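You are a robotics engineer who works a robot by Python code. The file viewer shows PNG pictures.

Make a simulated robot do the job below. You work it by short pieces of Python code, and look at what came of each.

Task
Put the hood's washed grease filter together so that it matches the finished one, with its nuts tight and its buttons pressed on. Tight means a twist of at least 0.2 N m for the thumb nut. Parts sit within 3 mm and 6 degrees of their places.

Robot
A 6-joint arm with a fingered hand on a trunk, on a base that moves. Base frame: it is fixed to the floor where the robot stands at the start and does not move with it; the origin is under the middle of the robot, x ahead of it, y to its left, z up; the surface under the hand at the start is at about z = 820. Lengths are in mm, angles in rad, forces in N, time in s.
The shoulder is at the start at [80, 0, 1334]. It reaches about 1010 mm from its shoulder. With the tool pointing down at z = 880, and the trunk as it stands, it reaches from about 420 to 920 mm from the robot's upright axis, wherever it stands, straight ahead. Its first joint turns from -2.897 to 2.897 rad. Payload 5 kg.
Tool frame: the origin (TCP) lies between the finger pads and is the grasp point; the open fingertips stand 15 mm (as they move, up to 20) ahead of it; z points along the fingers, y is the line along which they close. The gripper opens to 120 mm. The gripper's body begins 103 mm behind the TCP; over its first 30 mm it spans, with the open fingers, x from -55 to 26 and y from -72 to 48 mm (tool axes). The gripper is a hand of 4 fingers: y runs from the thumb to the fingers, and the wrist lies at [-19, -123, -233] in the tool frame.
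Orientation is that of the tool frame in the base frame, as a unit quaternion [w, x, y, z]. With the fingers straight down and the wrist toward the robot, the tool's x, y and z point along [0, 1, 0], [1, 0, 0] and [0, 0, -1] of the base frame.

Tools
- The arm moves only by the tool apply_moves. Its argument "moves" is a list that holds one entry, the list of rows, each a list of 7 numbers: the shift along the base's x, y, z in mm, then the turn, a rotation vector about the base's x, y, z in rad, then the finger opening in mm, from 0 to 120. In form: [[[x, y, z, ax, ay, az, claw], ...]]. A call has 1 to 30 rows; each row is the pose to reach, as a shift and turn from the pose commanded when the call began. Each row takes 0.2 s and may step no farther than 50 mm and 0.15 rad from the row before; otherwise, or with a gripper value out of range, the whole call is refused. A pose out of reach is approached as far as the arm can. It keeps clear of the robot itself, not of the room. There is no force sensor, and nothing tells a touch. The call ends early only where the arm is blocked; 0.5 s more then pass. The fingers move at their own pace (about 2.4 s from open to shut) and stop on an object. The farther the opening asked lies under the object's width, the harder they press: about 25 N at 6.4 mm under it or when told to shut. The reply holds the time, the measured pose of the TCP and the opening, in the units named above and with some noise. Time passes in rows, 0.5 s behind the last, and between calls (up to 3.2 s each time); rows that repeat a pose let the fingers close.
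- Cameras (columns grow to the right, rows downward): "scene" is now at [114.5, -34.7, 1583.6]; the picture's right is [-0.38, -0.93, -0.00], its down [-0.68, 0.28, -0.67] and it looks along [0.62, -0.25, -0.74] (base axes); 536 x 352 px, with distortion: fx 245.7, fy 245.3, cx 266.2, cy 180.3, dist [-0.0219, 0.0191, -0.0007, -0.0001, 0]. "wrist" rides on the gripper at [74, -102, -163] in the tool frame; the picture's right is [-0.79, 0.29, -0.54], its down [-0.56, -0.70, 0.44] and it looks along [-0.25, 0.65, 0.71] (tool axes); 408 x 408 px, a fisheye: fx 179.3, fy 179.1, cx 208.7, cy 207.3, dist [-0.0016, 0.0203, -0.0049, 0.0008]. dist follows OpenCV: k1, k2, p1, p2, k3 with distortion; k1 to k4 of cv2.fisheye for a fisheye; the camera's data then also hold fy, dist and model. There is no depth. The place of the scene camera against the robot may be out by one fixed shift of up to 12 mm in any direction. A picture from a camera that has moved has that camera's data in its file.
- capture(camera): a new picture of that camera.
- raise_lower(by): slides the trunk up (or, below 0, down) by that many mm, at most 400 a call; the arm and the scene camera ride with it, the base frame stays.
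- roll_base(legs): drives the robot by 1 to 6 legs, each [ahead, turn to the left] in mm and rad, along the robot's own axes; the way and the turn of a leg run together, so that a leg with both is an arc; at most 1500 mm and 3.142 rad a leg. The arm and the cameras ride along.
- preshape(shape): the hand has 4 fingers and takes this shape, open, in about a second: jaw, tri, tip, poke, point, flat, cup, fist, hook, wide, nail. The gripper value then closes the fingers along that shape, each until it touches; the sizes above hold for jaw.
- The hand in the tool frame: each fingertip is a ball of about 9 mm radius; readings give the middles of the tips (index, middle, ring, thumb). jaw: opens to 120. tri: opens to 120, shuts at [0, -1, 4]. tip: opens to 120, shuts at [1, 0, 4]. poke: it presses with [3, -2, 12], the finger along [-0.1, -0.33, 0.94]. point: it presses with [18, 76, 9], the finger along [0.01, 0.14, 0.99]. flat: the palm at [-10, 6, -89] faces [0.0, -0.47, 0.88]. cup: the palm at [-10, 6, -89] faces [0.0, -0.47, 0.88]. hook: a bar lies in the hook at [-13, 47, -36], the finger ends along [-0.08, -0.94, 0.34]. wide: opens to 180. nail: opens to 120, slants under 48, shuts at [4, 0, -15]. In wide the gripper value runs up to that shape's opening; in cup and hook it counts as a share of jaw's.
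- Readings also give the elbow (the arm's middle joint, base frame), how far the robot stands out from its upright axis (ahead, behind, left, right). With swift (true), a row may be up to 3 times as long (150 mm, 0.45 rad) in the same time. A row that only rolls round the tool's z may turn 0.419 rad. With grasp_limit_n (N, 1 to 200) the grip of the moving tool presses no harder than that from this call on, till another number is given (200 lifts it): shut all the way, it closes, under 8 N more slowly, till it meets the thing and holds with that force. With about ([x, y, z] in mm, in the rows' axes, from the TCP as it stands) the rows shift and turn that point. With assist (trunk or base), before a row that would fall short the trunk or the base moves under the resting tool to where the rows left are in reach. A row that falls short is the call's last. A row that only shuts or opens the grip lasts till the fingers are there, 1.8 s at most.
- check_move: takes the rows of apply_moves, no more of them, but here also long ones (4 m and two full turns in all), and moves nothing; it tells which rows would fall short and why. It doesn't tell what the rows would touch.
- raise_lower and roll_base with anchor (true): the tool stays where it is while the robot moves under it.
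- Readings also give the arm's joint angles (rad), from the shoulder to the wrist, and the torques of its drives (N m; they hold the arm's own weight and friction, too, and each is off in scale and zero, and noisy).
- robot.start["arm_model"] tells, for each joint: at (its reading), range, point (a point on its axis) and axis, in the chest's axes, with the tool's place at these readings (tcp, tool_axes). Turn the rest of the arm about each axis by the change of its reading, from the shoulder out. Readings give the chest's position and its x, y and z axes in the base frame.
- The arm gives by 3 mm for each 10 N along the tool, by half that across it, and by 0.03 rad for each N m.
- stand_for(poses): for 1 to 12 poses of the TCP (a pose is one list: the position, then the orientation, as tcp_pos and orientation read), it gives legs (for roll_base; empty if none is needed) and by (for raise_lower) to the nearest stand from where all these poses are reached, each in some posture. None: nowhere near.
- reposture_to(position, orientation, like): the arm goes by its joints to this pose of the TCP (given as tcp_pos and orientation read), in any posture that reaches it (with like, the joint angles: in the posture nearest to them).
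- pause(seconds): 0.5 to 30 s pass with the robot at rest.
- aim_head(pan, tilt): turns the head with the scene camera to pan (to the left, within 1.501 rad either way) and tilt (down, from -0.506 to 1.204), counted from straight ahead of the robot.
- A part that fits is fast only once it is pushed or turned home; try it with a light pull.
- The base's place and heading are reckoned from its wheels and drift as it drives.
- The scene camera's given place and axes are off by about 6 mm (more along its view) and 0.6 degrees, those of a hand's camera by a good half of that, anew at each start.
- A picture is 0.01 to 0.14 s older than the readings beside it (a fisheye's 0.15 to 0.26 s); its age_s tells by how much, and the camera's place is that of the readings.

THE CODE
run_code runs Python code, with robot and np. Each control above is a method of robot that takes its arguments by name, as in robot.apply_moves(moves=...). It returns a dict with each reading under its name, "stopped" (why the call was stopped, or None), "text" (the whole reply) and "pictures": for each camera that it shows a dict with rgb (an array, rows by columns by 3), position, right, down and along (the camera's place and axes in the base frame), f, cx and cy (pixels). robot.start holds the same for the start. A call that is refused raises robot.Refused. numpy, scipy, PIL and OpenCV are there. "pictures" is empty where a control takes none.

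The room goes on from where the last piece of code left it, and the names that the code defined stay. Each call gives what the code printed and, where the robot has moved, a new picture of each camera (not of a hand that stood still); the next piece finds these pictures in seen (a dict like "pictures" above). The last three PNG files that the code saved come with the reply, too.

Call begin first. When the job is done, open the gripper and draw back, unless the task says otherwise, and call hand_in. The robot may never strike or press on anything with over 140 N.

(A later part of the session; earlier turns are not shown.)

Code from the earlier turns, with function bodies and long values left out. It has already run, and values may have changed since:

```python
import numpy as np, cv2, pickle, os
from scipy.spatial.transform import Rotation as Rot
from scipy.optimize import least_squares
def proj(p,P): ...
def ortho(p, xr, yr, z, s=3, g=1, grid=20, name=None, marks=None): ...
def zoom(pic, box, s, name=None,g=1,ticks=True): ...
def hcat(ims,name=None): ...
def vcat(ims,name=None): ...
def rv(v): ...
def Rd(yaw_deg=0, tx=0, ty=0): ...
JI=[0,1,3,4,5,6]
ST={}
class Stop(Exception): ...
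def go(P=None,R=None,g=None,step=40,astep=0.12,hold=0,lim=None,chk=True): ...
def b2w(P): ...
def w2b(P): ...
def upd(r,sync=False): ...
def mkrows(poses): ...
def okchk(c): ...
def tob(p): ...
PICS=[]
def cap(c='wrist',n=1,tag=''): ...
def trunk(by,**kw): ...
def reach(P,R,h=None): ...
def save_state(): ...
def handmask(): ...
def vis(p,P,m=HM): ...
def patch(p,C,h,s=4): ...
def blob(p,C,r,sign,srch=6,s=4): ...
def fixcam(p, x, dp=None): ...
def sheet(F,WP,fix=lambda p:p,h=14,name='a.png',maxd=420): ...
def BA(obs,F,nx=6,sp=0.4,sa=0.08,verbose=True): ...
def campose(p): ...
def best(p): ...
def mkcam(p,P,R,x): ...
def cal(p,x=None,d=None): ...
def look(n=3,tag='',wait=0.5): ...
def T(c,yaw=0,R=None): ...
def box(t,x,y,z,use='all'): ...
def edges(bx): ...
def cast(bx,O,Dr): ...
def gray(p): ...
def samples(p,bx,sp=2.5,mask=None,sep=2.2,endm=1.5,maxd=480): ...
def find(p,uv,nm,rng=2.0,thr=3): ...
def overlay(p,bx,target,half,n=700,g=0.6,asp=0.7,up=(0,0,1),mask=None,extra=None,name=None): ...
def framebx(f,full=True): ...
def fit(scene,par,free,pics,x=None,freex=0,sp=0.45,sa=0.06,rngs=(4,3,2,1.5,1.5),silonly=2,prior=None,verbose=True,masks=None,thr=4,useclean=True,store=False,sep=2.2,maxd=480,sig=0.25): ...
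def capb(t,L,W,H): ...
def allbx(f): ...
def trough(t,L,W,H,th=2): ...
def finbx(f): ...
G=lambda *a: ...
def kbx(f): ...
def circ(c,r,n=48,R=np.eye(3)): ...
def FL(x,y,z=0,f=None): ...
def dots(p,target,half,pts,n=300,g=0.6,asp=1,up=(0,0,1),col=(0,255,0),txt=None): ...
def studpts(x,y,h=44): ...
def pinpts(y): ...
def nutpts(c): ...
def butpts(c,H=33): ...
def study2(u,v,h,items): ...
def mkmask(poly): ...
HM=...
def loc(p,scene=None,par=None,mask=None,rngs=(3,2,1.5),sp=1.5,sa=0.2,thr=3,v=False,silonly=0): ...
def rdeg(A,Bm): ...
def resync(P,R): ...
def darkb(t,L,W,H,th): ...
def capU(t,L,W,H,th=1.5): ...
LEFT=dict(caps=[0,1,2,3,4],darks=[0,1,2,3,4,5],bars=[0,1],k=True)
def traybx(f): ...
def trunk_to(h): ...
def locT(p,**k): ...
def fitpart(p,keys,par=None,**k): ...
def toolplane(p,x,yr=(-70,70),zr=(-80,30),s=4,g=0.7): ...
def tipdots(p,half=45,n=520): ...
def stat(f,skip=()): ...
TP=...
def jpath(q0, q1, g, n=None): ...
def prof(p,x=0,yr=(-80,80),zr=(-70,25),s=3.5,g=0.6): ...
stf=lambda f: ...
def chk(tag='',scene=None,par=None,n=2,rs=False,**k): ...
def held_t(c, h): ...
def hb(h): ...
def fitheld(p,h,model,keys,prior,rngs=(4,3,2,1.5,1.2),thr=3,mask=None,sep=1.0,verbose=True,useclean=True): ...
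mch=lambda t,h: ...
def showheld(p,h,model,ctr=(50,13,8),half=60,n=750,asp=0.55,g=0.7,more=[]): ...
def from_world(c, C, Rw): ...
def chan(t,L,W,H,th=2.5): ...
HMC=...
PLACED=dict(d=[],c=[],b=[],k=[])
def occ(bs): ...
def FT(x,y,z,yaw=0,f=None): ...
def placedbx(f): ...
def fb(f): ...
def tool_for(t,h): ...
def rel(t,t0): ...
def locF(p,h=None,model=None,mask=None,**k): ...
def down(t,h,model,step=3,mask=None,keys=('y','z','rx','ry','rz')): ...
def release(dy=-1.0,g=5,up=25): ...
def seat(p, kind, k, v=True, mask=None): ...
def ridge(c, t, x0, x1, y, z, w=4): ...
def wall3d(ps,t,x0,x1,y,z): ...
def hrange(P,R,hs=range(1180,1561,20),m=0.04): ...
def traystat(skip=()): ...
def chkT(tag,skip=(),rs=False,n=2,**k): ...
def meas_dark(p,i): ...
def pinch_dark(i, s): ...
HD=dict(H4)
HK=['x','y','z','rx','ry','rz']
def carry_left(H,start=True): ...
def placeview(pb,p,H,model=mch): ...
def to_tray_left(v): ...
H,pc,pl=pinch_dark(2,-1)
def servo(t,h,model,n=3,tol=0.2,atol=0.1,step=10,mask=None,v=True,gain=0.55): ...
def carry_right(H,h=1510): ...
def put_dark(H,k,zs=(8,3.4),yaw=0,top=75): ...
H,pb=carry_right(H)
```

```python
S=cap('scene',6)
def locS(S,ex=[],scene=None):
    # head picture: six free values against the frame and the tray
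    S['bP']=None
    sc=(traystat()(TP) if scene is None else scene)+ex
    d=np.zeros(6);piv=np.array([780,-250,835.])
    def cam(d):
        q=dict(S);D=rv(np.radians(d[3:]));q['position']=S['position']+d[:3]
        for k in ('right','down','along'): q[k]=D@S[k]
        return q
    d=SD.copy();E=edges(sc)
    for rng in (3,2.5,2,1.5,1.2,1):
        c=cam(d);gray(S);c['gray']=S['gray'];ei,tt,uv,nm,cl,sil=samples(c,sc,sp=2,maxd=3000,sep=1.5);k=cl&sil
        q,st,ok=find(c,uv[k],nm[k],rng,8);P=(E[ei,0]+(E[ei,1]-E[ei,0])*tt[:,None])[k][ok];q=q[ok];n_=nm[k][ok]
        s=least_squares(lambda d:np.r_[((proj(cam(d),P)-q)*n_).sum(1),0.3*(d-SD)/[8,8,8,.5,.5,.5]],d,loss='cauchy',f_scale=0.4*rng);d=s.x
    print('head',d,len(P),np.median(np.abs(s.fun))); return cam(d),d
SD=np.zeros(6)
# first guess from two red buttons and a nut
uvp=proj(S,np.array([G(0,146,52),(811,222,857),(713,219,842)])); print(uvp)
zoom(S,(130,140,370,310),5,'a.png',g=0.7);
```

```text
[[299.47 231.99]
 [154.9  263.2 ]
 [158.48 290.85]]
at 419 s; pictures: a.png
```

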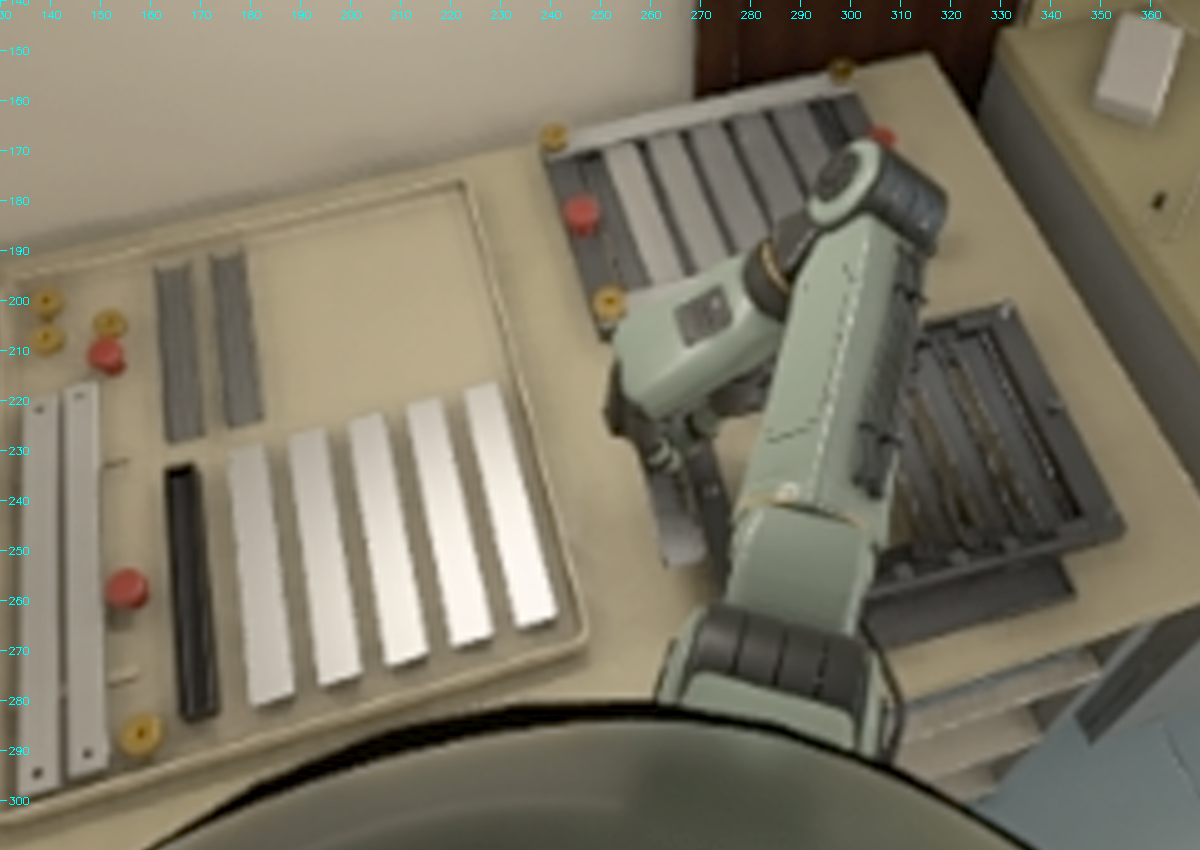

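```python
def level(H,model,u=790,v=-153,yaw=180,mask=HMC,zs=(8,4,2,0.3)):
    tt=lambda z:(np.array([u,v,822.5+z]),rv([0,0,np.radians(yaw)]))
    go(*tool_for(tt(55),H),step=20); go(*tool_for(tt(20),H),step=12)
    p=chkT('lev',rs=True,mask=mask); out=[]
    for z in zs:
        go(*tool_for(tt(z),H),step=4); p=chkT('z%.1f'%z,mask=mask); out.append(p)
        h=fitheld(p,H,model,HK,dict(z=0.05,ry=0.05,rx=2),mask=mask,rngs=(3,2,1.5,1.2),verbose=False)
        print('   ',{a:round(float(h[a]),2) for a in HK},'bottom',held_t(cal(p),h)[0][2]-822.5)
    return h,out
h,out=level(H,mch)
hcat([showheld(out[-1],h,mch,asp=0.45),showheld(out[-1],h,mch,ctr=(-80,5,10),half=35,asp=0.45)],'a.png');
```

```text
lev 151 at [ 786.59 -166.63  858.45] vis-cmd [-2.27 -0.08 -0.04] [-0.05  0.41 -0.15] tq [20.3   6.57] gap 0.1
z8.0 152 at [ 789.21 -166.31  846.64] vis-cmd [0.35 0.24 0.14] [ 0.31 -0.11 -0.13] tq [20.32  6.78] gap 0.1
    {'x': -1.65, 'y': 11.81, 'z': 17.15, 'rx': 5.41, 'ry': -0.23, 'rz': 1.37} bottom 8.19673452876225
z4.0 153 at [ 789.12 -166.35  842.8 ] vis-cmd [0.26 0.2  0.31] [ 0.3  -0.1  -0.13] tq [20.59  6.89] gap 0.1
    {'x': -1.66, 'y': 11.83, 'z': 17.15, 'rx': 5.43, 'ry': -0.23, 'rz': 1.36} bottom 4.361437085426928
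z2.0 154 at [ 789.01 -166.33  840.52] vis-cmd [0.15 0.22 0.02] [ 0.31 -0.09 -0.13] tq [20.71  7.21] gap 0.1
    {'x': -1.61, 'y': 11.38, 'z': 17.15, 'rx': 5.57, 'ry': -0.23, 'rz': 1.68} bottom 2.0378286298766852
z0.3 155 at [ 789.15 -166.41  839.26] vis-cmd [0.28 0.14 0.47] [ 0.3  -0.09 -0.13] tq [20.77  6.29] gap 0.1
    {'x': -1.62, 'y': 11.48, 'z': 17.15, 'rx': 5.63, 'ry': -0.23, 'rz': 1.6} bottom 0.7869255321668334
at 426 s; pictures: scene, wrist, a.png
```

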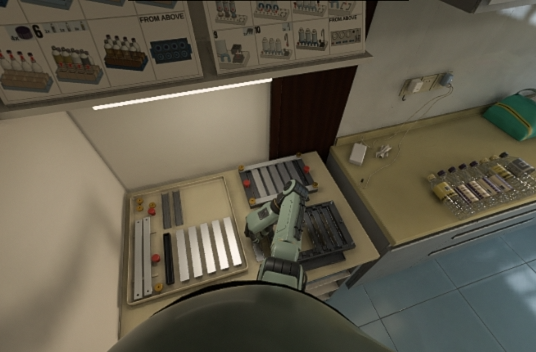

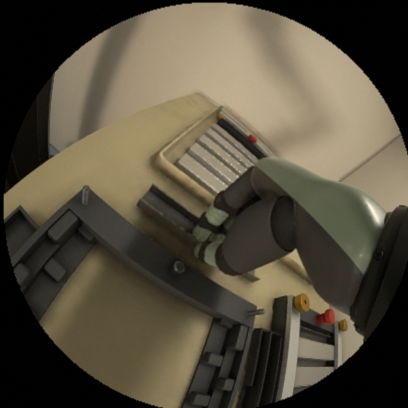

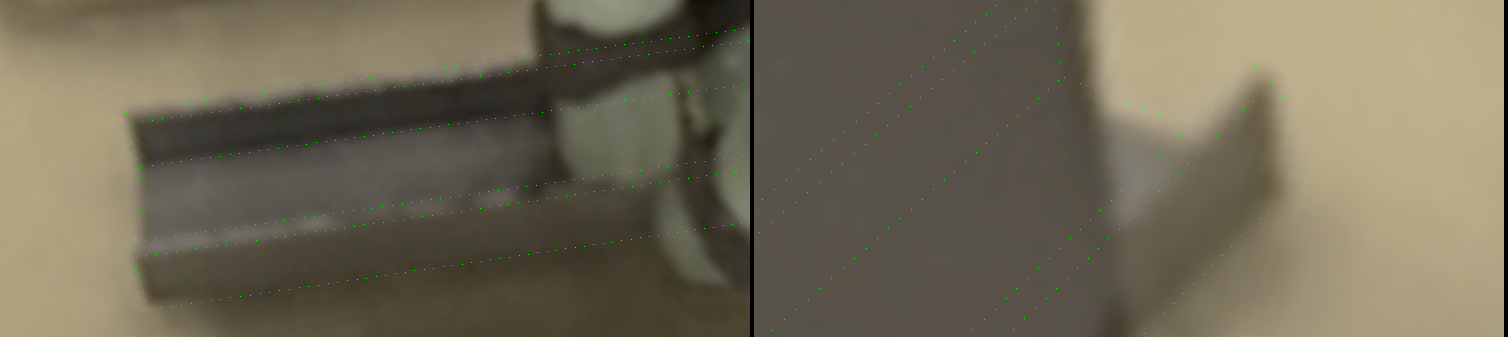

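```python
H=dict(h); H.update(y=11.8,z=17.35,rz=1.45,rx=5.4)
go(ST['cP']+[0,0,12],step=4); go(ST['cP']+[0,0,42],step=15)
p=put_dark(H,0,yaw=180,top=56); placeview(out[0],p,H)
```

```text
servo 156 [-1.34  0.31  0.27] [-0.03  0.33  0.19]
servo 157 [-0.65  0.12  0.  ] [-0.17 -0.08 -0.16]
servo 158 [ 0.3  -0.09 -0.31] [-0.16 -0.06 -0.16]
servo 159 [0.13 0.17 0.51] [-0.13 -0.12 -0.16]
down 160 [ 0.62 -0.21  0.27] [-0.15 -0.06 -0.17] [ 0.71 21.89  6.05  1.02 -1.46  0.01] 0.1
  in-hand change {'x': 0.11, 'y': -0.23, 'z': 0.01, 'rx': -0.24, 'ry': 0.01, 'rz': -0.08}
down 161 [ 0.71 -0.    0.6 ] [-0.17 -0.07 -0.16] [ 1.12 21.87  5.9   0.95 -1.47 -0.01] 0.1
  in-hand change {'x': 0.08, 'y': -0.28, 'z': 0.0, 'rx': 0.06, 'ry': 0.01, 'rz': 0.01}
at 437 s; pictures: scene, wrist, a.png
```

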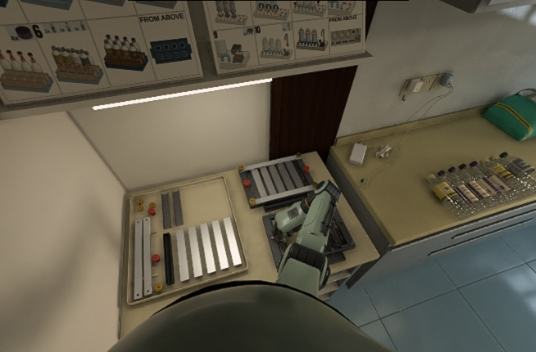

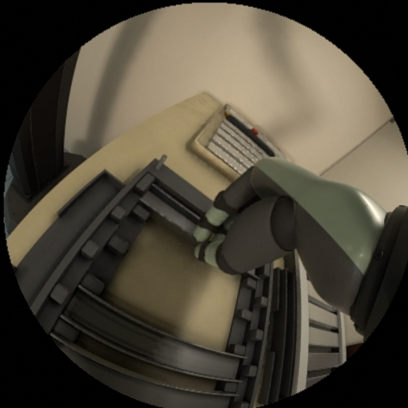

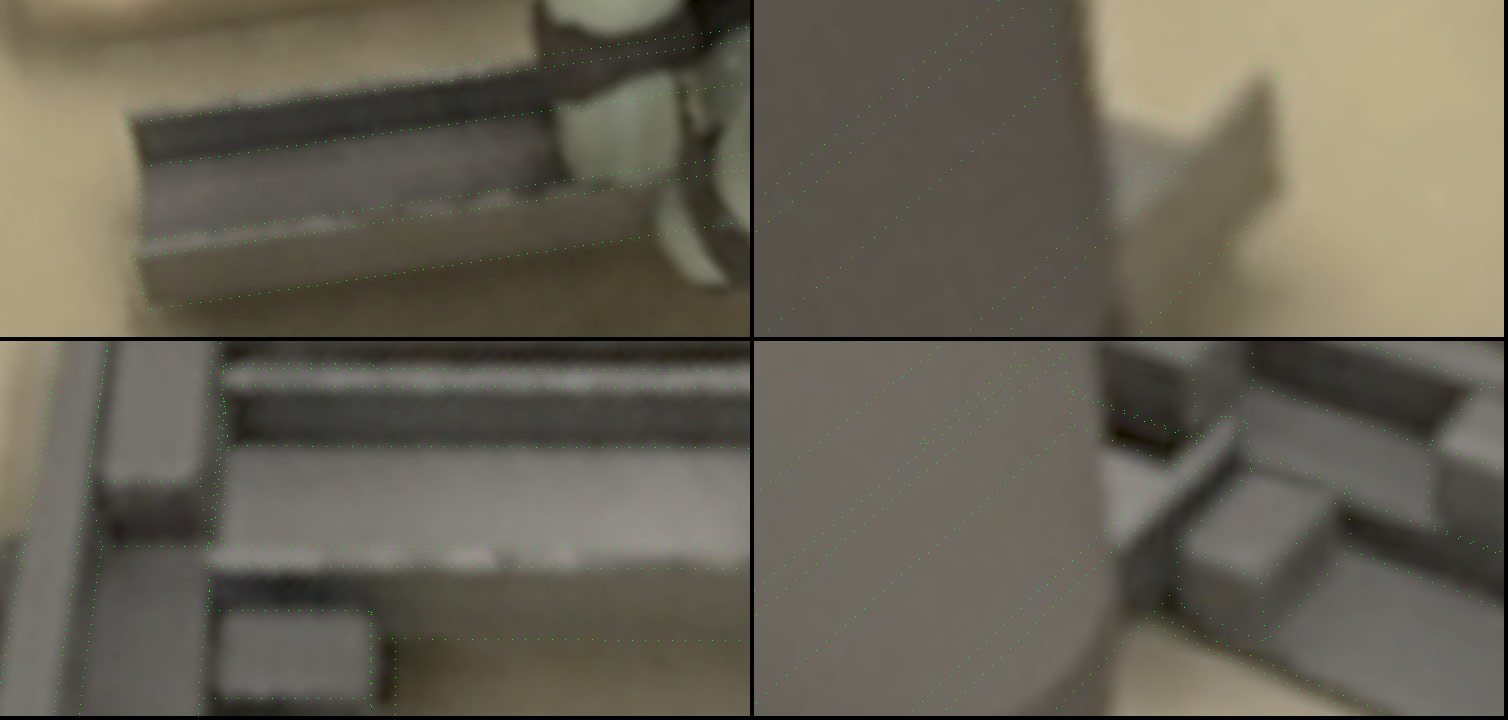

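```python
go(ST['cP']+[0,0,-1.5]); release(up=55); PLACED['d'].append(0)
def to_tray_right(v,h=1330):
    Rg=Rd(90,-4)
    go((830,-30,905),Rg,g=6,step=30); trunk_to(1440); go((930,60,905),Rg,step=30); trunk_to(h); go((1030,v,915),Rd(90))
to_tray_right(225)
p=chkT('view',('d1',),rs=True)
for i in (1,0): meas_dark(p,i)
H,pc,pl=pinch_dark(1,-1)
```

```text
view 162 at [1029.87  224.57  913.33] vis-cmd [-0.13 -0.43 -1.67] [0.31 0.26 0.22] tq [31.81  7.73] gap 5.6
[[(np.float64(13.500000000000007), np.float64(6.888984013586985)), (np.float64(-14.900000000000023), np.float64(4.576632744350498))], [(np.float64(13.900000000000006), np.float64(13.97963168791766)), (np.float64(-14.100000000000026), np.float64(16.784606581741897))]]
dark 1 1031.8501463600696 125.47183024157476 -0.24555334077035193 spacing [28.4 28. ]
[[None, (np.float64(-14.300000000000026), np.float64(4.631301223912018))], [(np.float64(13.700000000000006), np.float64(15.443031704142157)), (np.float64(-14.100000000000026), np.float64(12.98683450290163))]]
Traceback (most recent call last):
  File "code80", line 8, in <module>
    for i in (1,0): meas_dark(p,i)
                    ~~~~~~~~~^^^^^
TypeError: 'NoneType' object is not subscriptable
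at 451 s; pictures: scene, wrist
```

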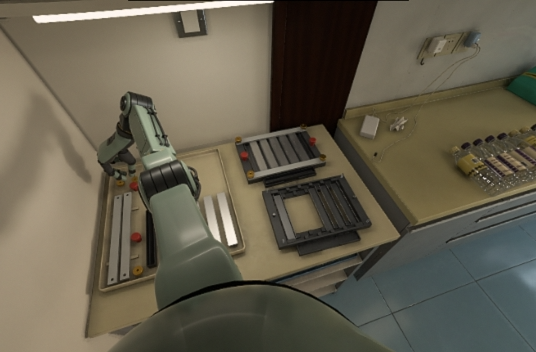

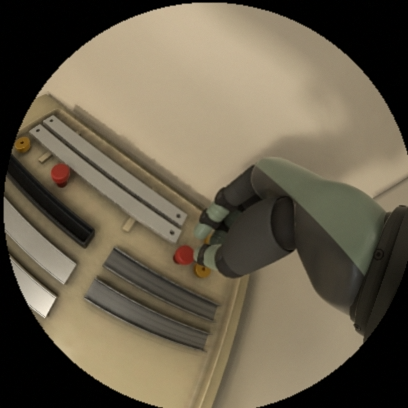

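```python
TP['dv0']-=0.2
H,pc,pl=pinch_dark(1,-1)
H,pb=carry_right(H,1505); LEFT['darks'].remove(1)
vcat([hcat([showheld(pc,H,mch,asp=0.45),showheld(pl,H,mch,asp=0.45)]),hcat([showheld(pb,H,mch,asp=0.45),showheld(pb,H,mch,ctr=(-80,5,10),half=35,asp=0.45)])],'a.png');
```

```text
above 163 at [1032.    112.1   869.74] vis-cmd [0.15 0.53 1.74] [-0.1  -0.12 -0.07] tq [31.52  7.83] gap 5.6
855 164 at [1030.83  111.8   854.96] vis-cmd [-1.02  0.23 -0.04] [-0.09 -0.09 -0.03] tq [32.   7.5] gap 5.6
846 165 at [1032.12  108.83  845.61] vis-cmd [ 0.26  0.16 -0.39] [-0.02 -0.09 -0.02] tq [31.45  6.8 ] gap 5.6
842 166 at [1032.08  108.88  842.47] vis-cmd [ 0.23 -0.19 -0.32] [-0.02 -0.08 -0.03] tq [32.3   7.47] gap 5.6
closed 167 at [1031.55  110.15  842.34] vis-cmd [-0.3   0.08 -0.45] [ 0.05 -0.04 -0.08] tq [30.81  7.01] gap 0.7
lift 168 at [1032.57  110.03  882.12] vis-cmd [ 0.72 -0.04 -0.67] [-0.1  -0.1  -0.07] tq [32.57  7.68] gap 0.0
x=-0.09(0.22) y=13.30(0.21) z=16.71(0.20) rx=3.30(0.45) ry=0.05(0.10) rz=-0.57(0.14)
167 126 0.21 [ 0. -0.  0. -0.  0.  0.]
D rms [0. 0. 0. 0. 0. 0.] med 0.20883015374676922
x=0.03(0.22) y=12.55(0.29) z=16.96(0.37) rx=6.38(0.40) ry=0.04(0.19) rz=-1.93(0.17)
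169 134 0.14 [ 0. -0.  0.  0.  0. -0.]
D rms [0. 0. 0. 0. 0. 0.] med 0.14151016605308445
at 473 s; pictures: scene, wrist, a.png
```

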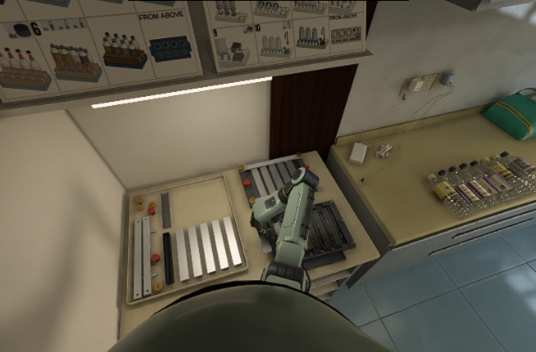

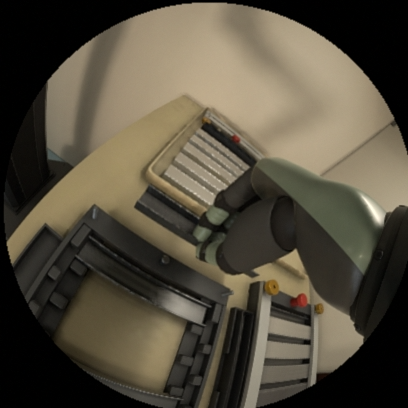

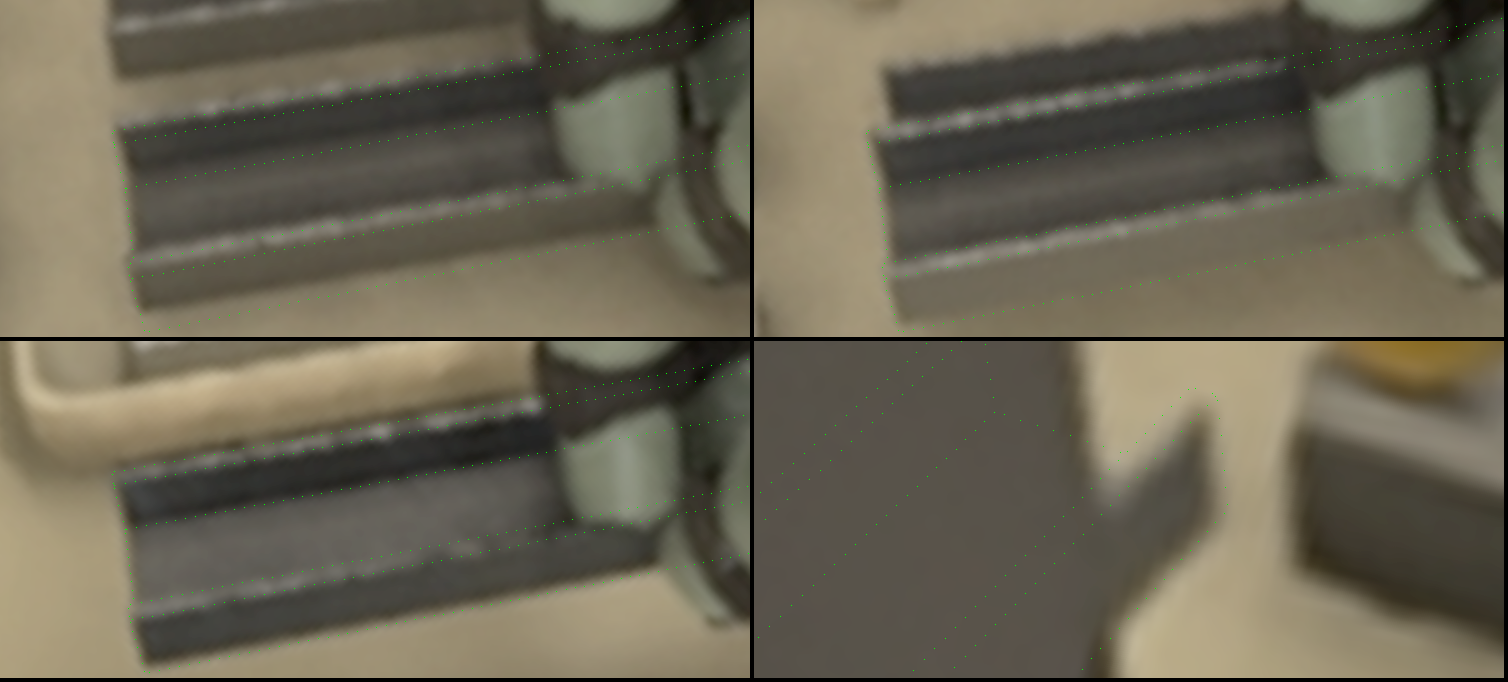

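```python
p=put_dark(H,1,yaw=180,top=56,zs=(8,2.6)); placeview(pb,p,H)
```

```text
servo 170 [ 0.24 -0.54 -0.27] [ 0.3   0.19 -0.35]
servo 171 [ 0.14 -0.45 -0.25] [-0.2  -0.12  0.01]
servo 172 [ 0.31 -0.59 -0.19] [-0.19 -0.11  0.01]
servo 173 [ 0.45  0.73 -0.72] [ 0.23  0.09 -0.02]
servo 174 [-0.84  0.    0.14] [ 0.23  0.09 -0.01]
servo 175 [ 0.08 -0.49 -0.06] [-0.27  0.21 -0.03]
down 176 [0.4  0.16 0.02] [0.22 0.04 0.02] [ 0.35 24.46  5.97  0.92 -1.53 -0.02] 0.0
  in-hand change {'x': 0.4, 'y': -0.3, 'z': 0.0, 'rx': -0.25, 'ry': 0.01, 'rz': 0.43}
down 177 [0.13 0.35 0.51] [0.2  0.03 0.02] [ 0.75 24.42  5.83  0.88 -1.48  0.03] 0.0
  in-hand change {'x': 0.5, 'y': -0.16, 'z': -0.0, 'rx': -1.01, 'ry': 0.01, 'rz': 0.28}
at 485 s; pictures: scene, wrist, a.png
```

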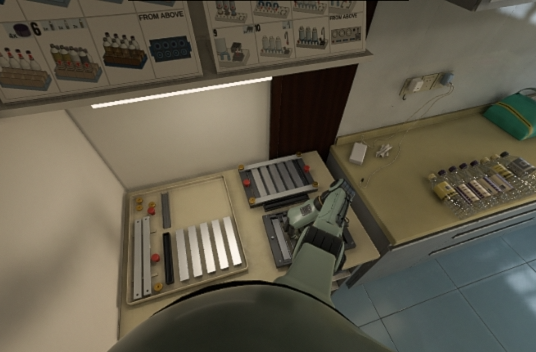

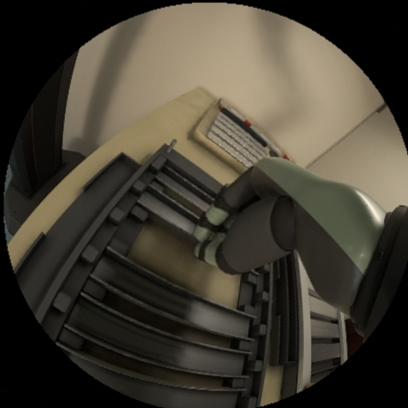

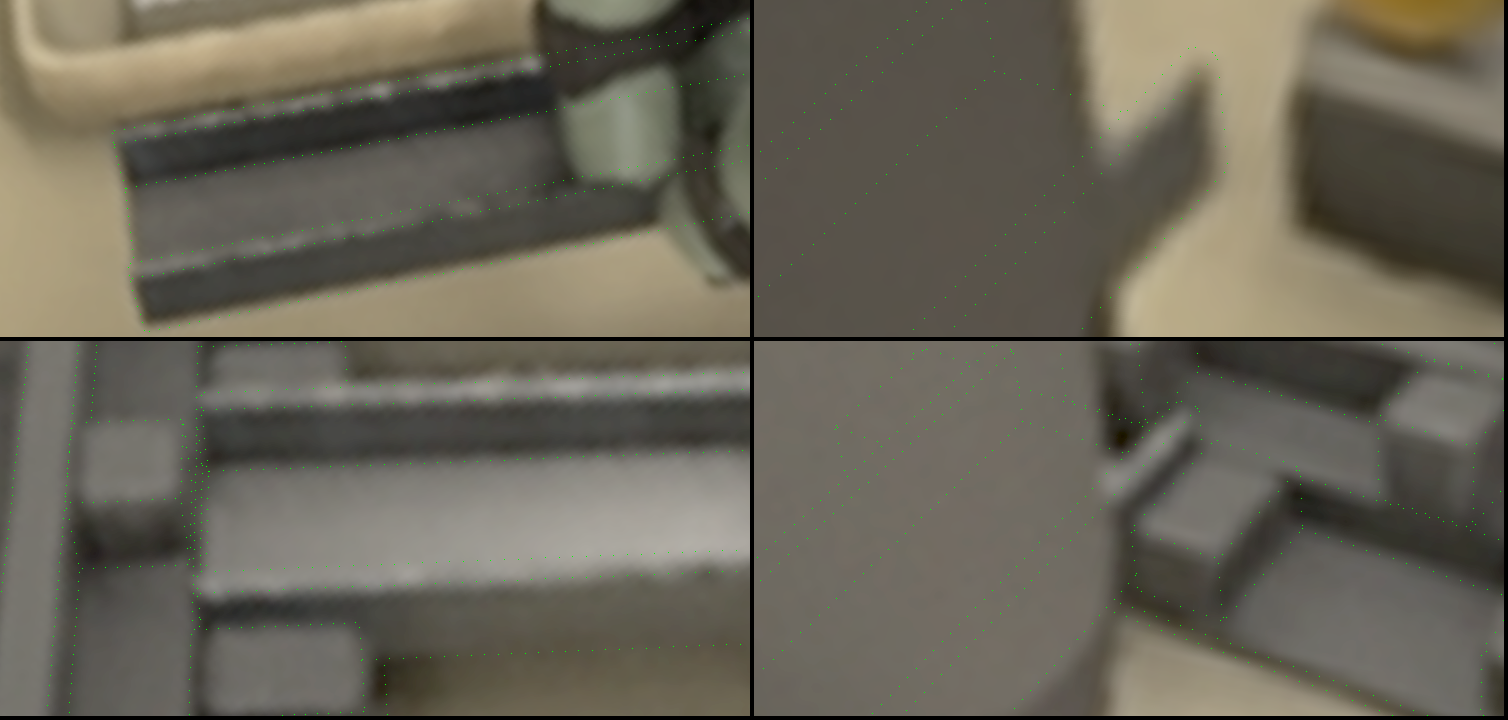

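```python
release(up=50); PLACED['d'].append(1)
go((770,-250,897),Rd(87,-4),g=6)
to_tray_right(215)
p=chkT('view',('d0',),rs=True)
H,pc,pl=pinch_dark(0,-1)
go((ST['cP'][0],ST['cP'][1],905),step=20); go((930,60,915),Rd(90,-4),step=30); trunk_to(1440)
go((880,-50,930),Rd(0,-4),step=30); go((800,-150,915),Rd(-80,-4),step=30); LEFT['darks'].remove(0)
H,pb=carry_left(H,False)
vcat([hcat([showheld(pc,H,mch,asp=0.45),showheld(pl,H,mch,asp=0.45)]),hcat([showheld(pb,H,mch,asp=0.45),showheld(pb,H,mch,ctr=(-80,5,10),half=35,asp=0.45)])],'a.png');
```

```text
view 178 at [1030.81  213.16  915.18] vis-cmd [ 0.81 -1.84  0.18] [ 0.36  0.3  -0.05] tq [31.93  8.29] gap 7.1
above 179 at [1032.44  161.16  867.81] vis-cmd [ 0.32  1.76 -0.19] [-0.15 -0.29  0.21] tq [31.47  8.14] gap 7.1
855 180 at [1031.38  159.7   855.11] vis-cmd [-0.74  0.3   0.11] [-0.02  0.28  0.26] tq [32.23  7.77] gap 7.1
846 181 at [1032.57  156.47  846.26] vis-cmd [ 0.45 -0.03  0.26] [-0.11 -0.1  -0.2 ] tq [32.06  7.21] gap 7.1
842 182 at [1032.26  157.03  842.34] vis-cmd [0.14 0.13 0.2 ] [-0.11 -0.07 -0.16] tq [31.39  7.11] gap 7.1
closed 183 at [1032.11  157.96  842.16] vis-cmd [-0.    0.07  0.02] [-0.09 -0.1  -0.19] tq [32.65  7.33] gap 0.1
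lift 184 at [1032.23  157.48  881.77] vis-cmd [ 0.12 -0.42 -0.38] [-0.02 -0.11 -0.2 ] tq [32.28  7.26] gap 0.1
x=-0.98(3.00) y=13.37(1.44) z=16.46(0.20) rx=3.93(1.00) ry=0.12(0.10) rz=-1.22(2.90)
183 2 0.41 [ 0. -0. -0. -0. -0.  0.]
D rms [0. 0. 0. 0. 0. 0.] med 0.40820515011691866
x=-2.00(1.24) y=12.79(0.55) z=16.46(0.20) rx=3.90(1.91) ry=0.12(0.20) rz=-0.46(0.54)
185 27 0.05 [ 0. -0.  0. -0.  0.  0.]
D rms [0. 0. 0. 0. 0. 0.] med 0.045787099871624326
at 523 s; pictures: scene, wrist, a.png
```

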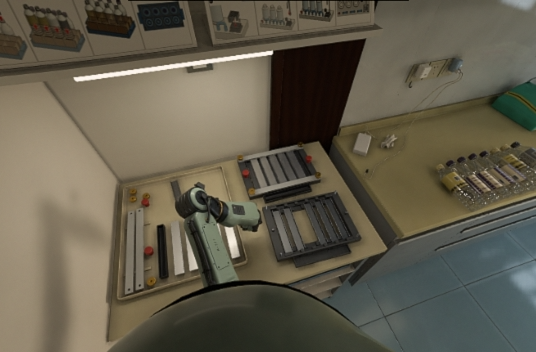

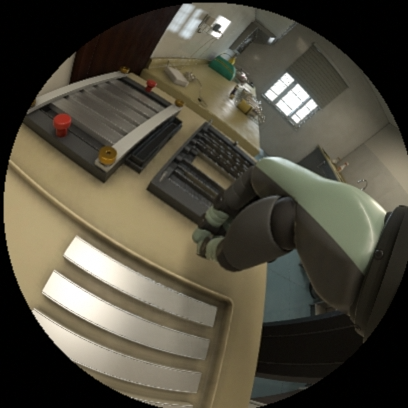

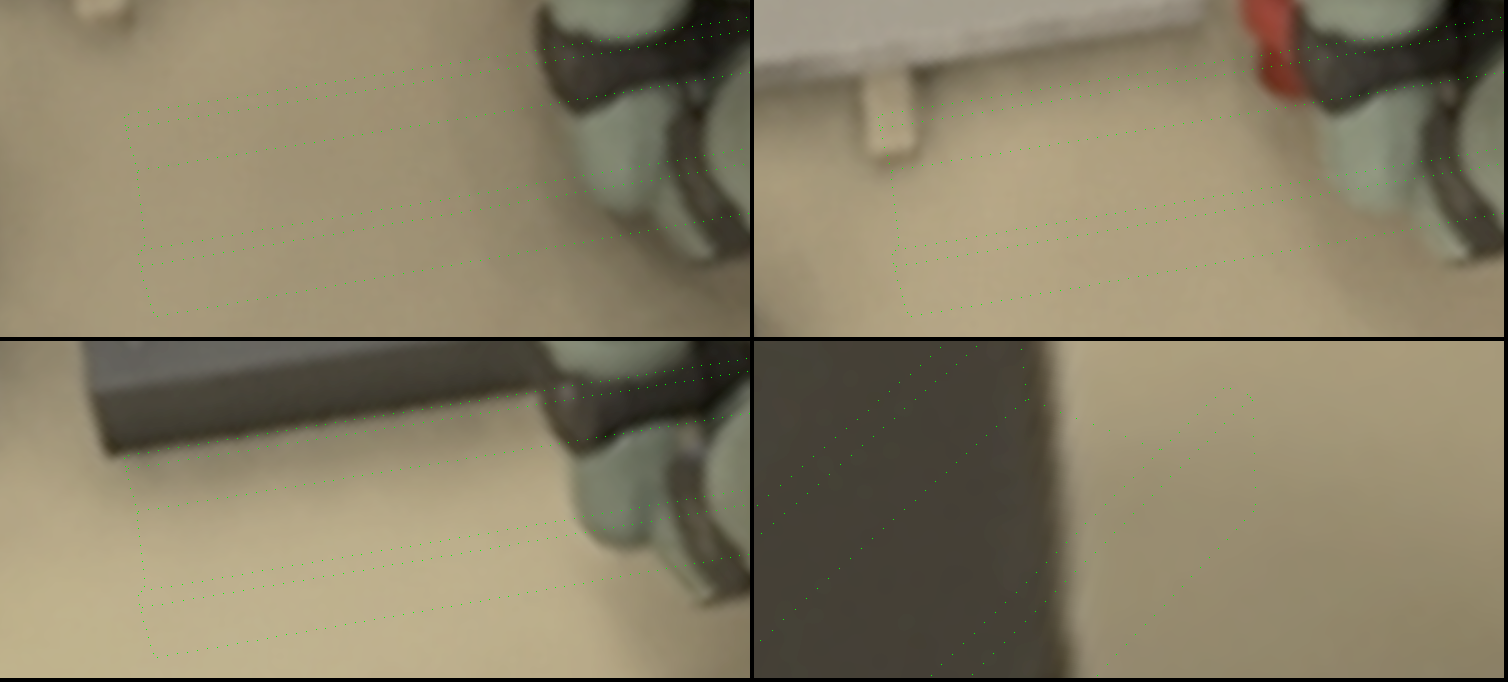

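```python
LEFT['darks'].append(0)
vcat([hcat([zoom(PICS[i],(40,140,300,400),2,g=0.7,ticks=False) for i in ii]) for ii in ((178,181,182),(183,184))],'a.png');
for i in range(178,185): print(i,PICS[i]['tips'][[0,1,3]].tolist())
```

```text
178 [[10.8, 11.7, 4.8], [-11.1, 12.5, 4.2], [0.3, -14.9, 3.7]]
179 [[10.8, 11.7, 4.8], [-11.1, 12.5, 4.2], [0.3, -14.9, 3.7]]
180 [[10.8, 11.7, 4.8], [-11.1, 12.5, 4.2], [0.3, -14.9, 3.7]]
181 [[10.8, 11.7, 4.8], [-11.1, 12.5, 4.2], [0.3, -14.9, 3.7]]
182 [[10.8, 11.7, 4.8], [-11.1, 12.5, 4.2], [0.4, -12.8, 3.3]]
183 [[11.3, 5.3, 3.9], [-11.7, 3.9, 4.0], [0.3, -4.3, 3.1]]
184 [[11.3, 5.3, 3.9], [-11.7, 3.9, 4.0], [0.3, -4.3, 3.1]]
at 523 s; pictures: a.png
```

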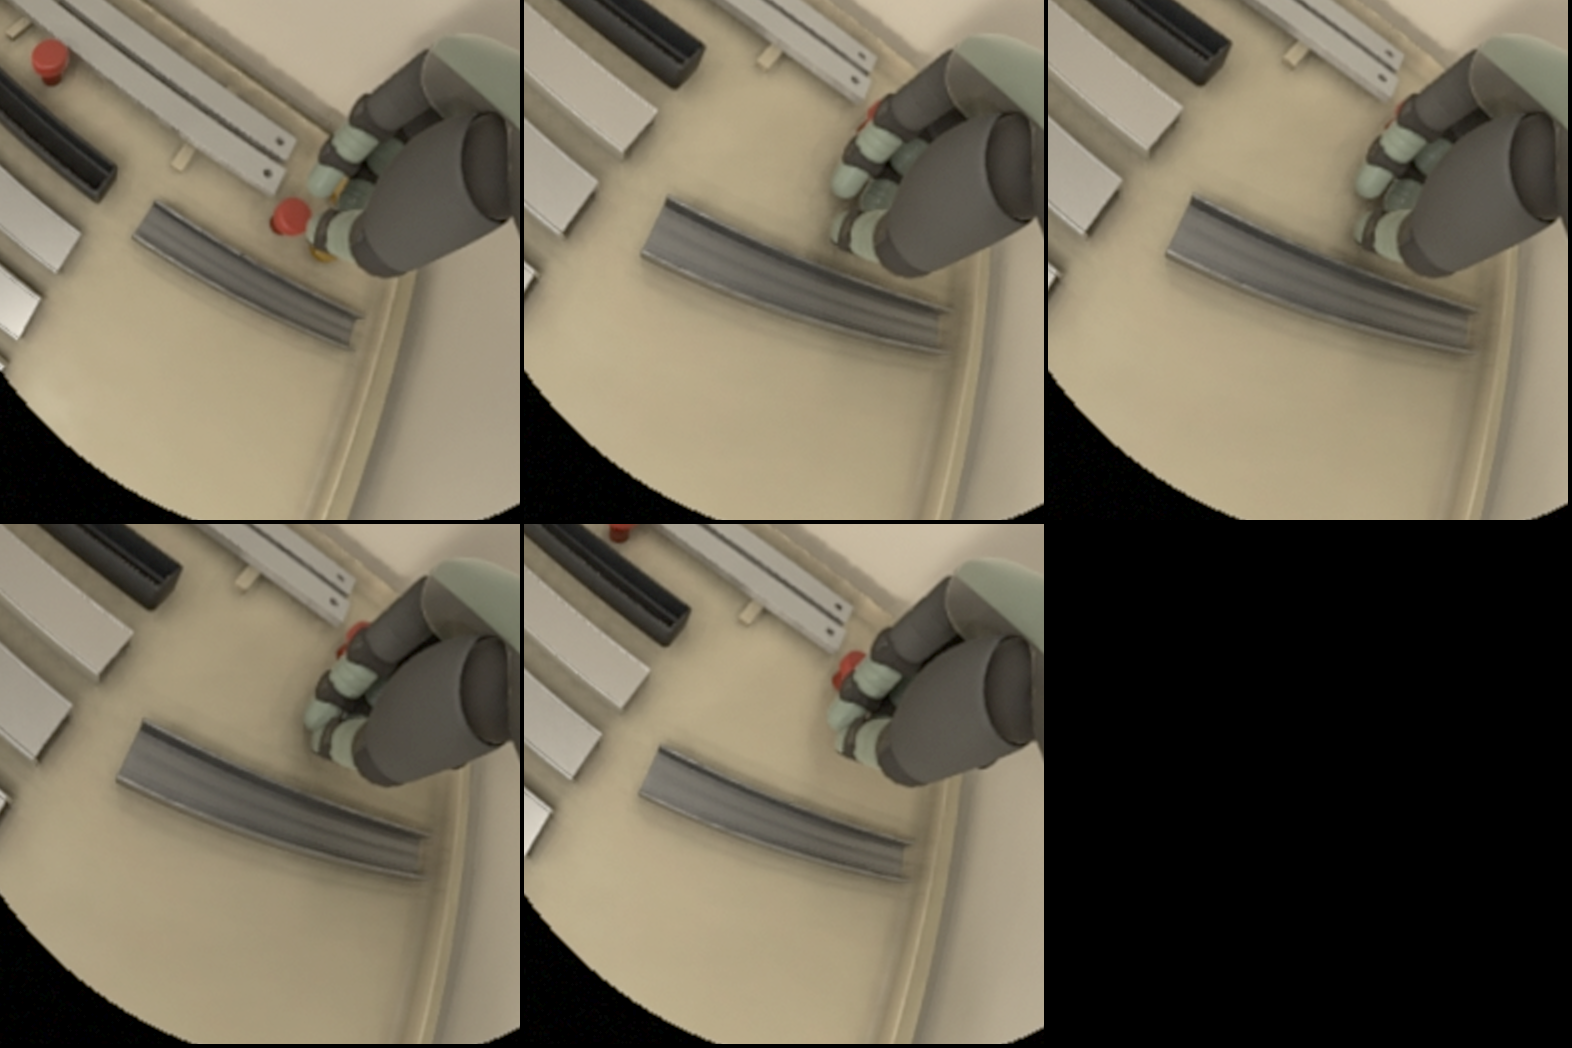

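```python
hcat([ortho(cal(PICS[i]),(900,1160),(40,300),835,s=1.2,grid=40,g=0.7) for i in (162,168,178,179,180)],'a.png');
```

```text
at 523 s; pictures: a.png
```

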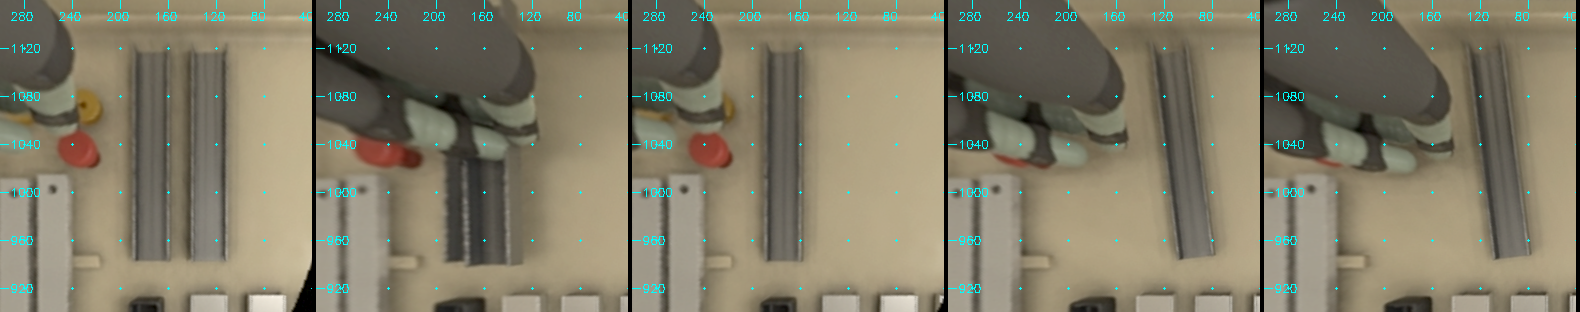

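```python
for i in (162,163,177,178,179,180): q=PICS[i]; print(i,q['chest'],q['q'][JI],q['P'],q['cP'],q['age_s'])
go((790,-150,915),Rd(-80,-4),g=6); go((880,-50,940),Rd(0,-4),step=30); go((960,150,940),Rd(30,-10),step=30)
p=chkT('view',('d0',),rs=True)
ortho(cal(p),(880,1170),(20,340),840.6,s=3,grid=20,g=0.7,name='a.png');
```

```text
162 [ 269.05  -43.26 1328.2 ] [-0.21  1.06  0.57  0.64 -1.5  -1.37] [1029.22  224.43  913.1 ] [1030.  225.  915.] 0.225
163 [ 269.08  -42.95 1328.2 ] [-0.04  0.99  0.56  0.71 -1.53 -1.56] [1033.1   110.92  870.8 ] [1031.85  111.57  868.  ] 0.235
177 [ 269.17  -42.42 1505.7 ] [ 0.78  0.66  0.59  0.56 -1.76 -2.32] [ 757.08 -312.75  842.  ] [ 757.05 -311.99  840.56] 0.242
178 [ 269.09  -43.46 1327.7 ] [-0.2   1.05  0.59  0.64 -1.52 -1.37] [1030.72  213.6   914.6 ] [1030.  215.  915.] 0.247
179 [ 269.02  -44.09 1327.8 ] [-0.11  1.02  0.51  0.71 -1.47 -1.53] [1032.29  160.96  869.  ] [1032.12  159.4   868.  ] 0.238
180 [ 269.16  -44.26 1327.8 ] [-0.1   1.05  0.41  0.72 -1.42 -1.57] [1030.69  158.88  855.5 ] [1032.12  159.4   855.  ] 0.247
view 186 at [960.64 148.54 939.34] vis-cmd [ 0.64 -1.46 -0.66] [-0.24  0.22 -0.49] tq [19.51  8.61] gap 6.2
at 529 s; pictures: scene, wrist, a.png
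```

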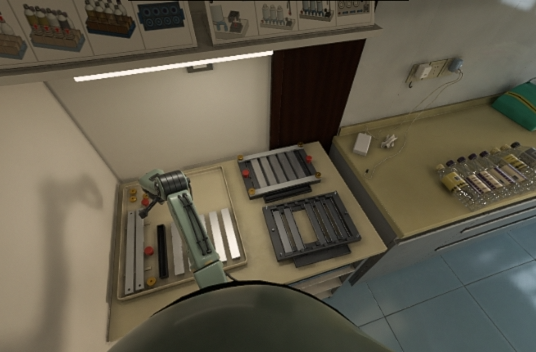

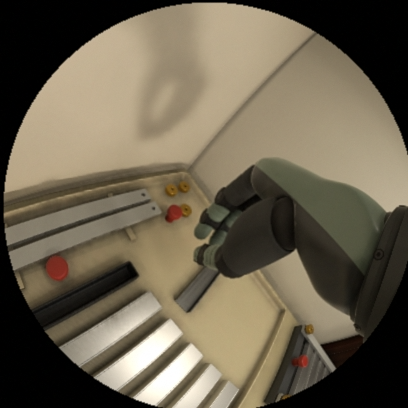

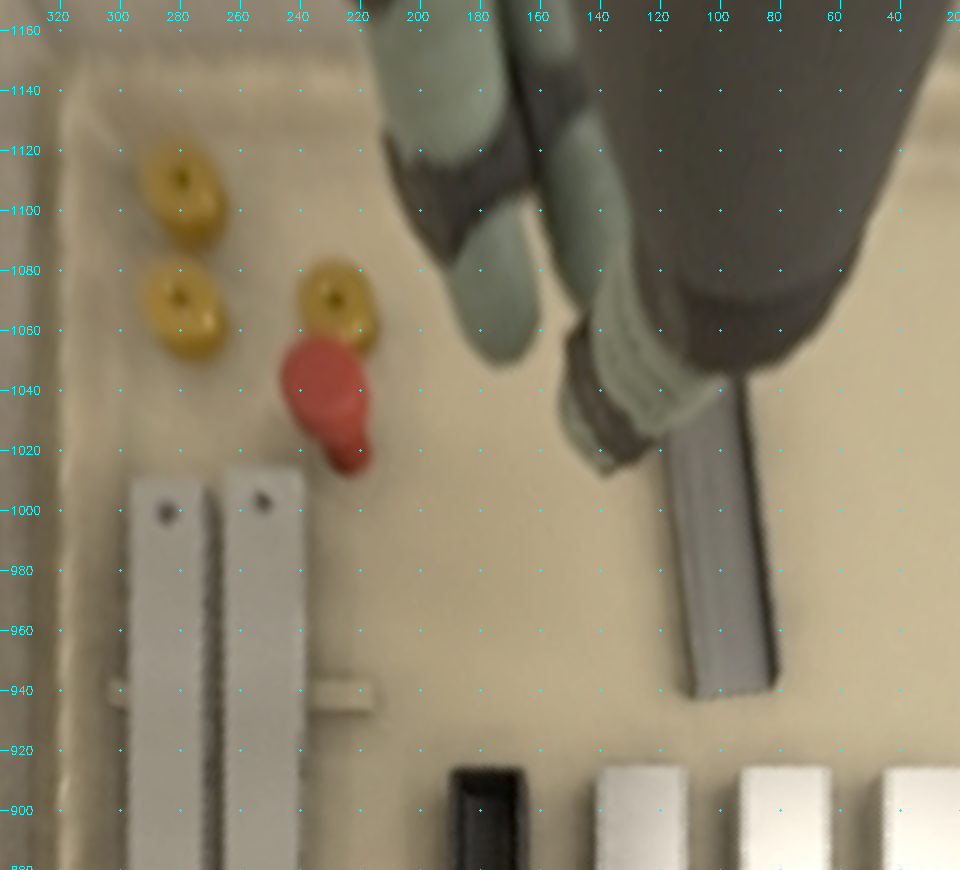

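```python
def meas_dark(p,i,w=5):
    c=cal(p);t=T([TP[f'du{i}'],TP[f'dv{i}'],0],TP[f'dy{i}']);ys=[]
    for x0,x1 in ((55,85),(-85,-55)):
        ys.append([ridge(c,t,x0,x1,y,840.6,w=w) for y in (13.9,-13.9)])
    ys=np.array([[a[0] for a in r] for r in ys])
    TP[f'dv{i}']+=ys.mean();TP[f'dy{i}']+=np.degrees((ys[0].mean()-ys[1].mean())/140)
    print('dark',i,TP[f'du{i}'],TP[f'dv{i}'],TP[f'dy{i}'],'spacing',ys[:,0]-ys[:,1])
def support(p,bx,mask=None,rng=1.5,thr=4):
    # share of the model's visible edge samples that find an edge in the picture
    c=cal(p);gray(p);c['gray']=p['gray'];ei,tt,uv,nm,cl,sil=samples(c,bx,mask=mask,sep=1.0)
    if len(ei)==0: return 0
    q,st,ok=find(c,uv,nm,rng,thr); return ok.mean()
TP.update(du0=1031,dv0=107,dy0=7.5)
go((930,60,915),Rd(90,-4),step=30); trunk_to(1330); go((1020,195,915),Rd(97))
p=chkT('view',('d0',),rs=True); meas_dark(p,0,6); meas_dark(p,0,3)
dk=lambda f:chan(T([f['du0'],f['dv0'],f['zt']],f['dy0']),180,30,14,2.5)
f=fit(dk,TP,['du0'],[p],rngs=(4,3,2),silonly=0,thr=5,sep=1.0,sp=.01,sa=.001,verbose=False,masks=[HM])[0] if False else TP
print(support(p,dk(TP)),support(PICS[179],chan(T([1032,173,826.5],0),180,30,14,2.5)),support(PICS[163],chan(T([1032,125.5,826.5],0),180,30,14,2.5)))
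tt_=T([TP['du0'],TP['dv0'],0],TP['dy0'])
ortho(cal(p),(920,1150),(50,170),829,s=3.5,grid=10,g=0.7,name='a.png',marks=[tt_[0]+tt_[1]@[a,b,0] for a in (-90,90) for b in (-12,0,12)]);
```

```text
view 187 at [1018.85  195.98  915.85] vis-cmd [-1.15  0.98  0.85] [ 0.52 -0.21  0.33] tq [32.04  8.11] gap 6.3
dark 0 1031 103.14999999999999 6.967967761664236 spacing [28.4 28.2]
dark 0 1031 103.19999999999997 7.008893318459295 spacing [28.4 28.2]
0.7760736196319018 0.0 0.8
at 535 s; pictures: scene, wrist, a.png
```

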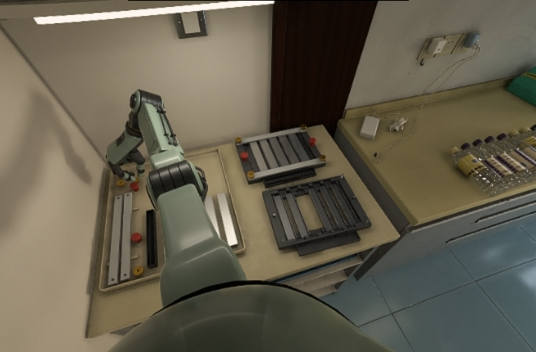

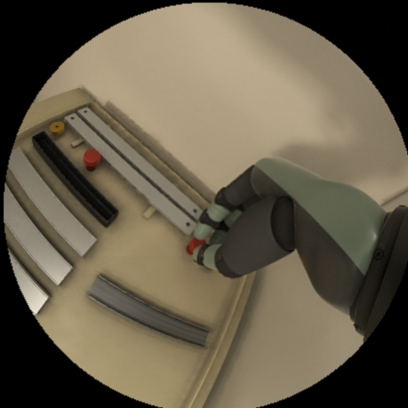

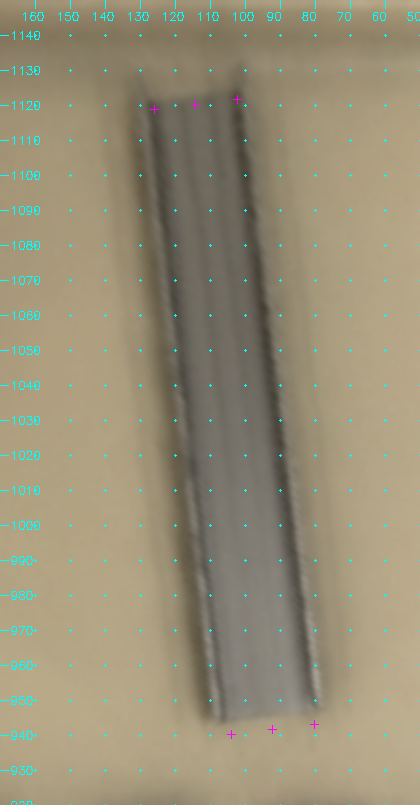

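```python
TP.update(du0=1033.3,dv0=103.5)
def pinch_dark(i,s):
    sk=[f'd{j}' for j in (i-1,i,i+1)];t=T([TP[f'du{i}'],TP[f'dv{i}'],0],TP[f'dy{i}'])
    Rg=Rd(-90*s+TP[f'dy{i}'],-4);W=lambda d,z:t[0]+t[1]@np.array([0,(13.6+d)*s,z])
    bx=chan((t[0]+[0,0,826.5],t[1]),180,30,14,2.5)
    go(W(0.3,890),Rg,g=6,step=20)
    for z in (868,855):
        go(W(0.3,z),Rg,step=10);p=chkT(str(z),sk,rs=True);su=support(p,bx);print('support',su)
        if su<0.55: raise Stop('part not there')
    go(W(0.3,846),Rg,step=5);go(W(3.2,846),Rg,step=3);p=chkT('846',sk)
    dz=cal(p)['P'][2]-846
    go(W(2.8,842.4-min(dz,0.5)),Rg,step=2);p=chkT('842',sk)
    if cal(p)['P'][2]>843.4: raise Stop('not down')
    go(ST['cP']+t[1]@[0,-1.0*s,0],Rg)
    go(g=0,lim=12,hold=3);pc=chkT('closed',sk)
    go(ST['cP']+[0,0,10],step=3);go(ST['cP']+[0,0,30],step=10);pl=chkT('lift',sk)
    c=cal(pc);h=dict(HD)
    lz=from_world(c,W(-12,826.6),t[1]@rv([0,0,np.radians(0 if s>0 else 180)]));h.update(z=lz['z'],ry=lz['ry'],rx=lz['rx'])
    h=fitheld(pc,h,mch,HK,dict(z=0.2,ry=0.1,rx=1),mask=HMC,rngs=(3,2,1.5,1.2))
    hcat([showheld(pc,h,mch),showheld(pl,h,mch)],'a.png')
    return h,pc,pl
H,pc,pl=pinch_dark(0,-1)
```

```text
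would fall short: row 6 (row 6: the arm is stretched; short by 9.0 mm and 0.0 rad; the last pose is in reach with the trunk moved by -50.0 mm; with assist the robot looks for a place from which the rows are in reach)
fingertips at the last pose, as now bent (base frame): [[1021.0, -117.0, 887.0], [1043.0, -118.0, 887.0], [1063.0, -145.0, 954.0], [1030.0, -142.0, 885.0]]
Traceback (most recent call last):
  File "code88", line 23, in <module>
    H,pc,pl=pinch_dark(0,-1)
            ~~~~~~~~~~^^^^^^
  File "code88", line 7, in pinch_dark
    go(W(0.3,890),Rg,g=6,step=20)
    ~~^^^^^^^^^^^^^^^^^^^^^^^^^^^
Stop: check
at 535 s; pictures: scene, wrist
```

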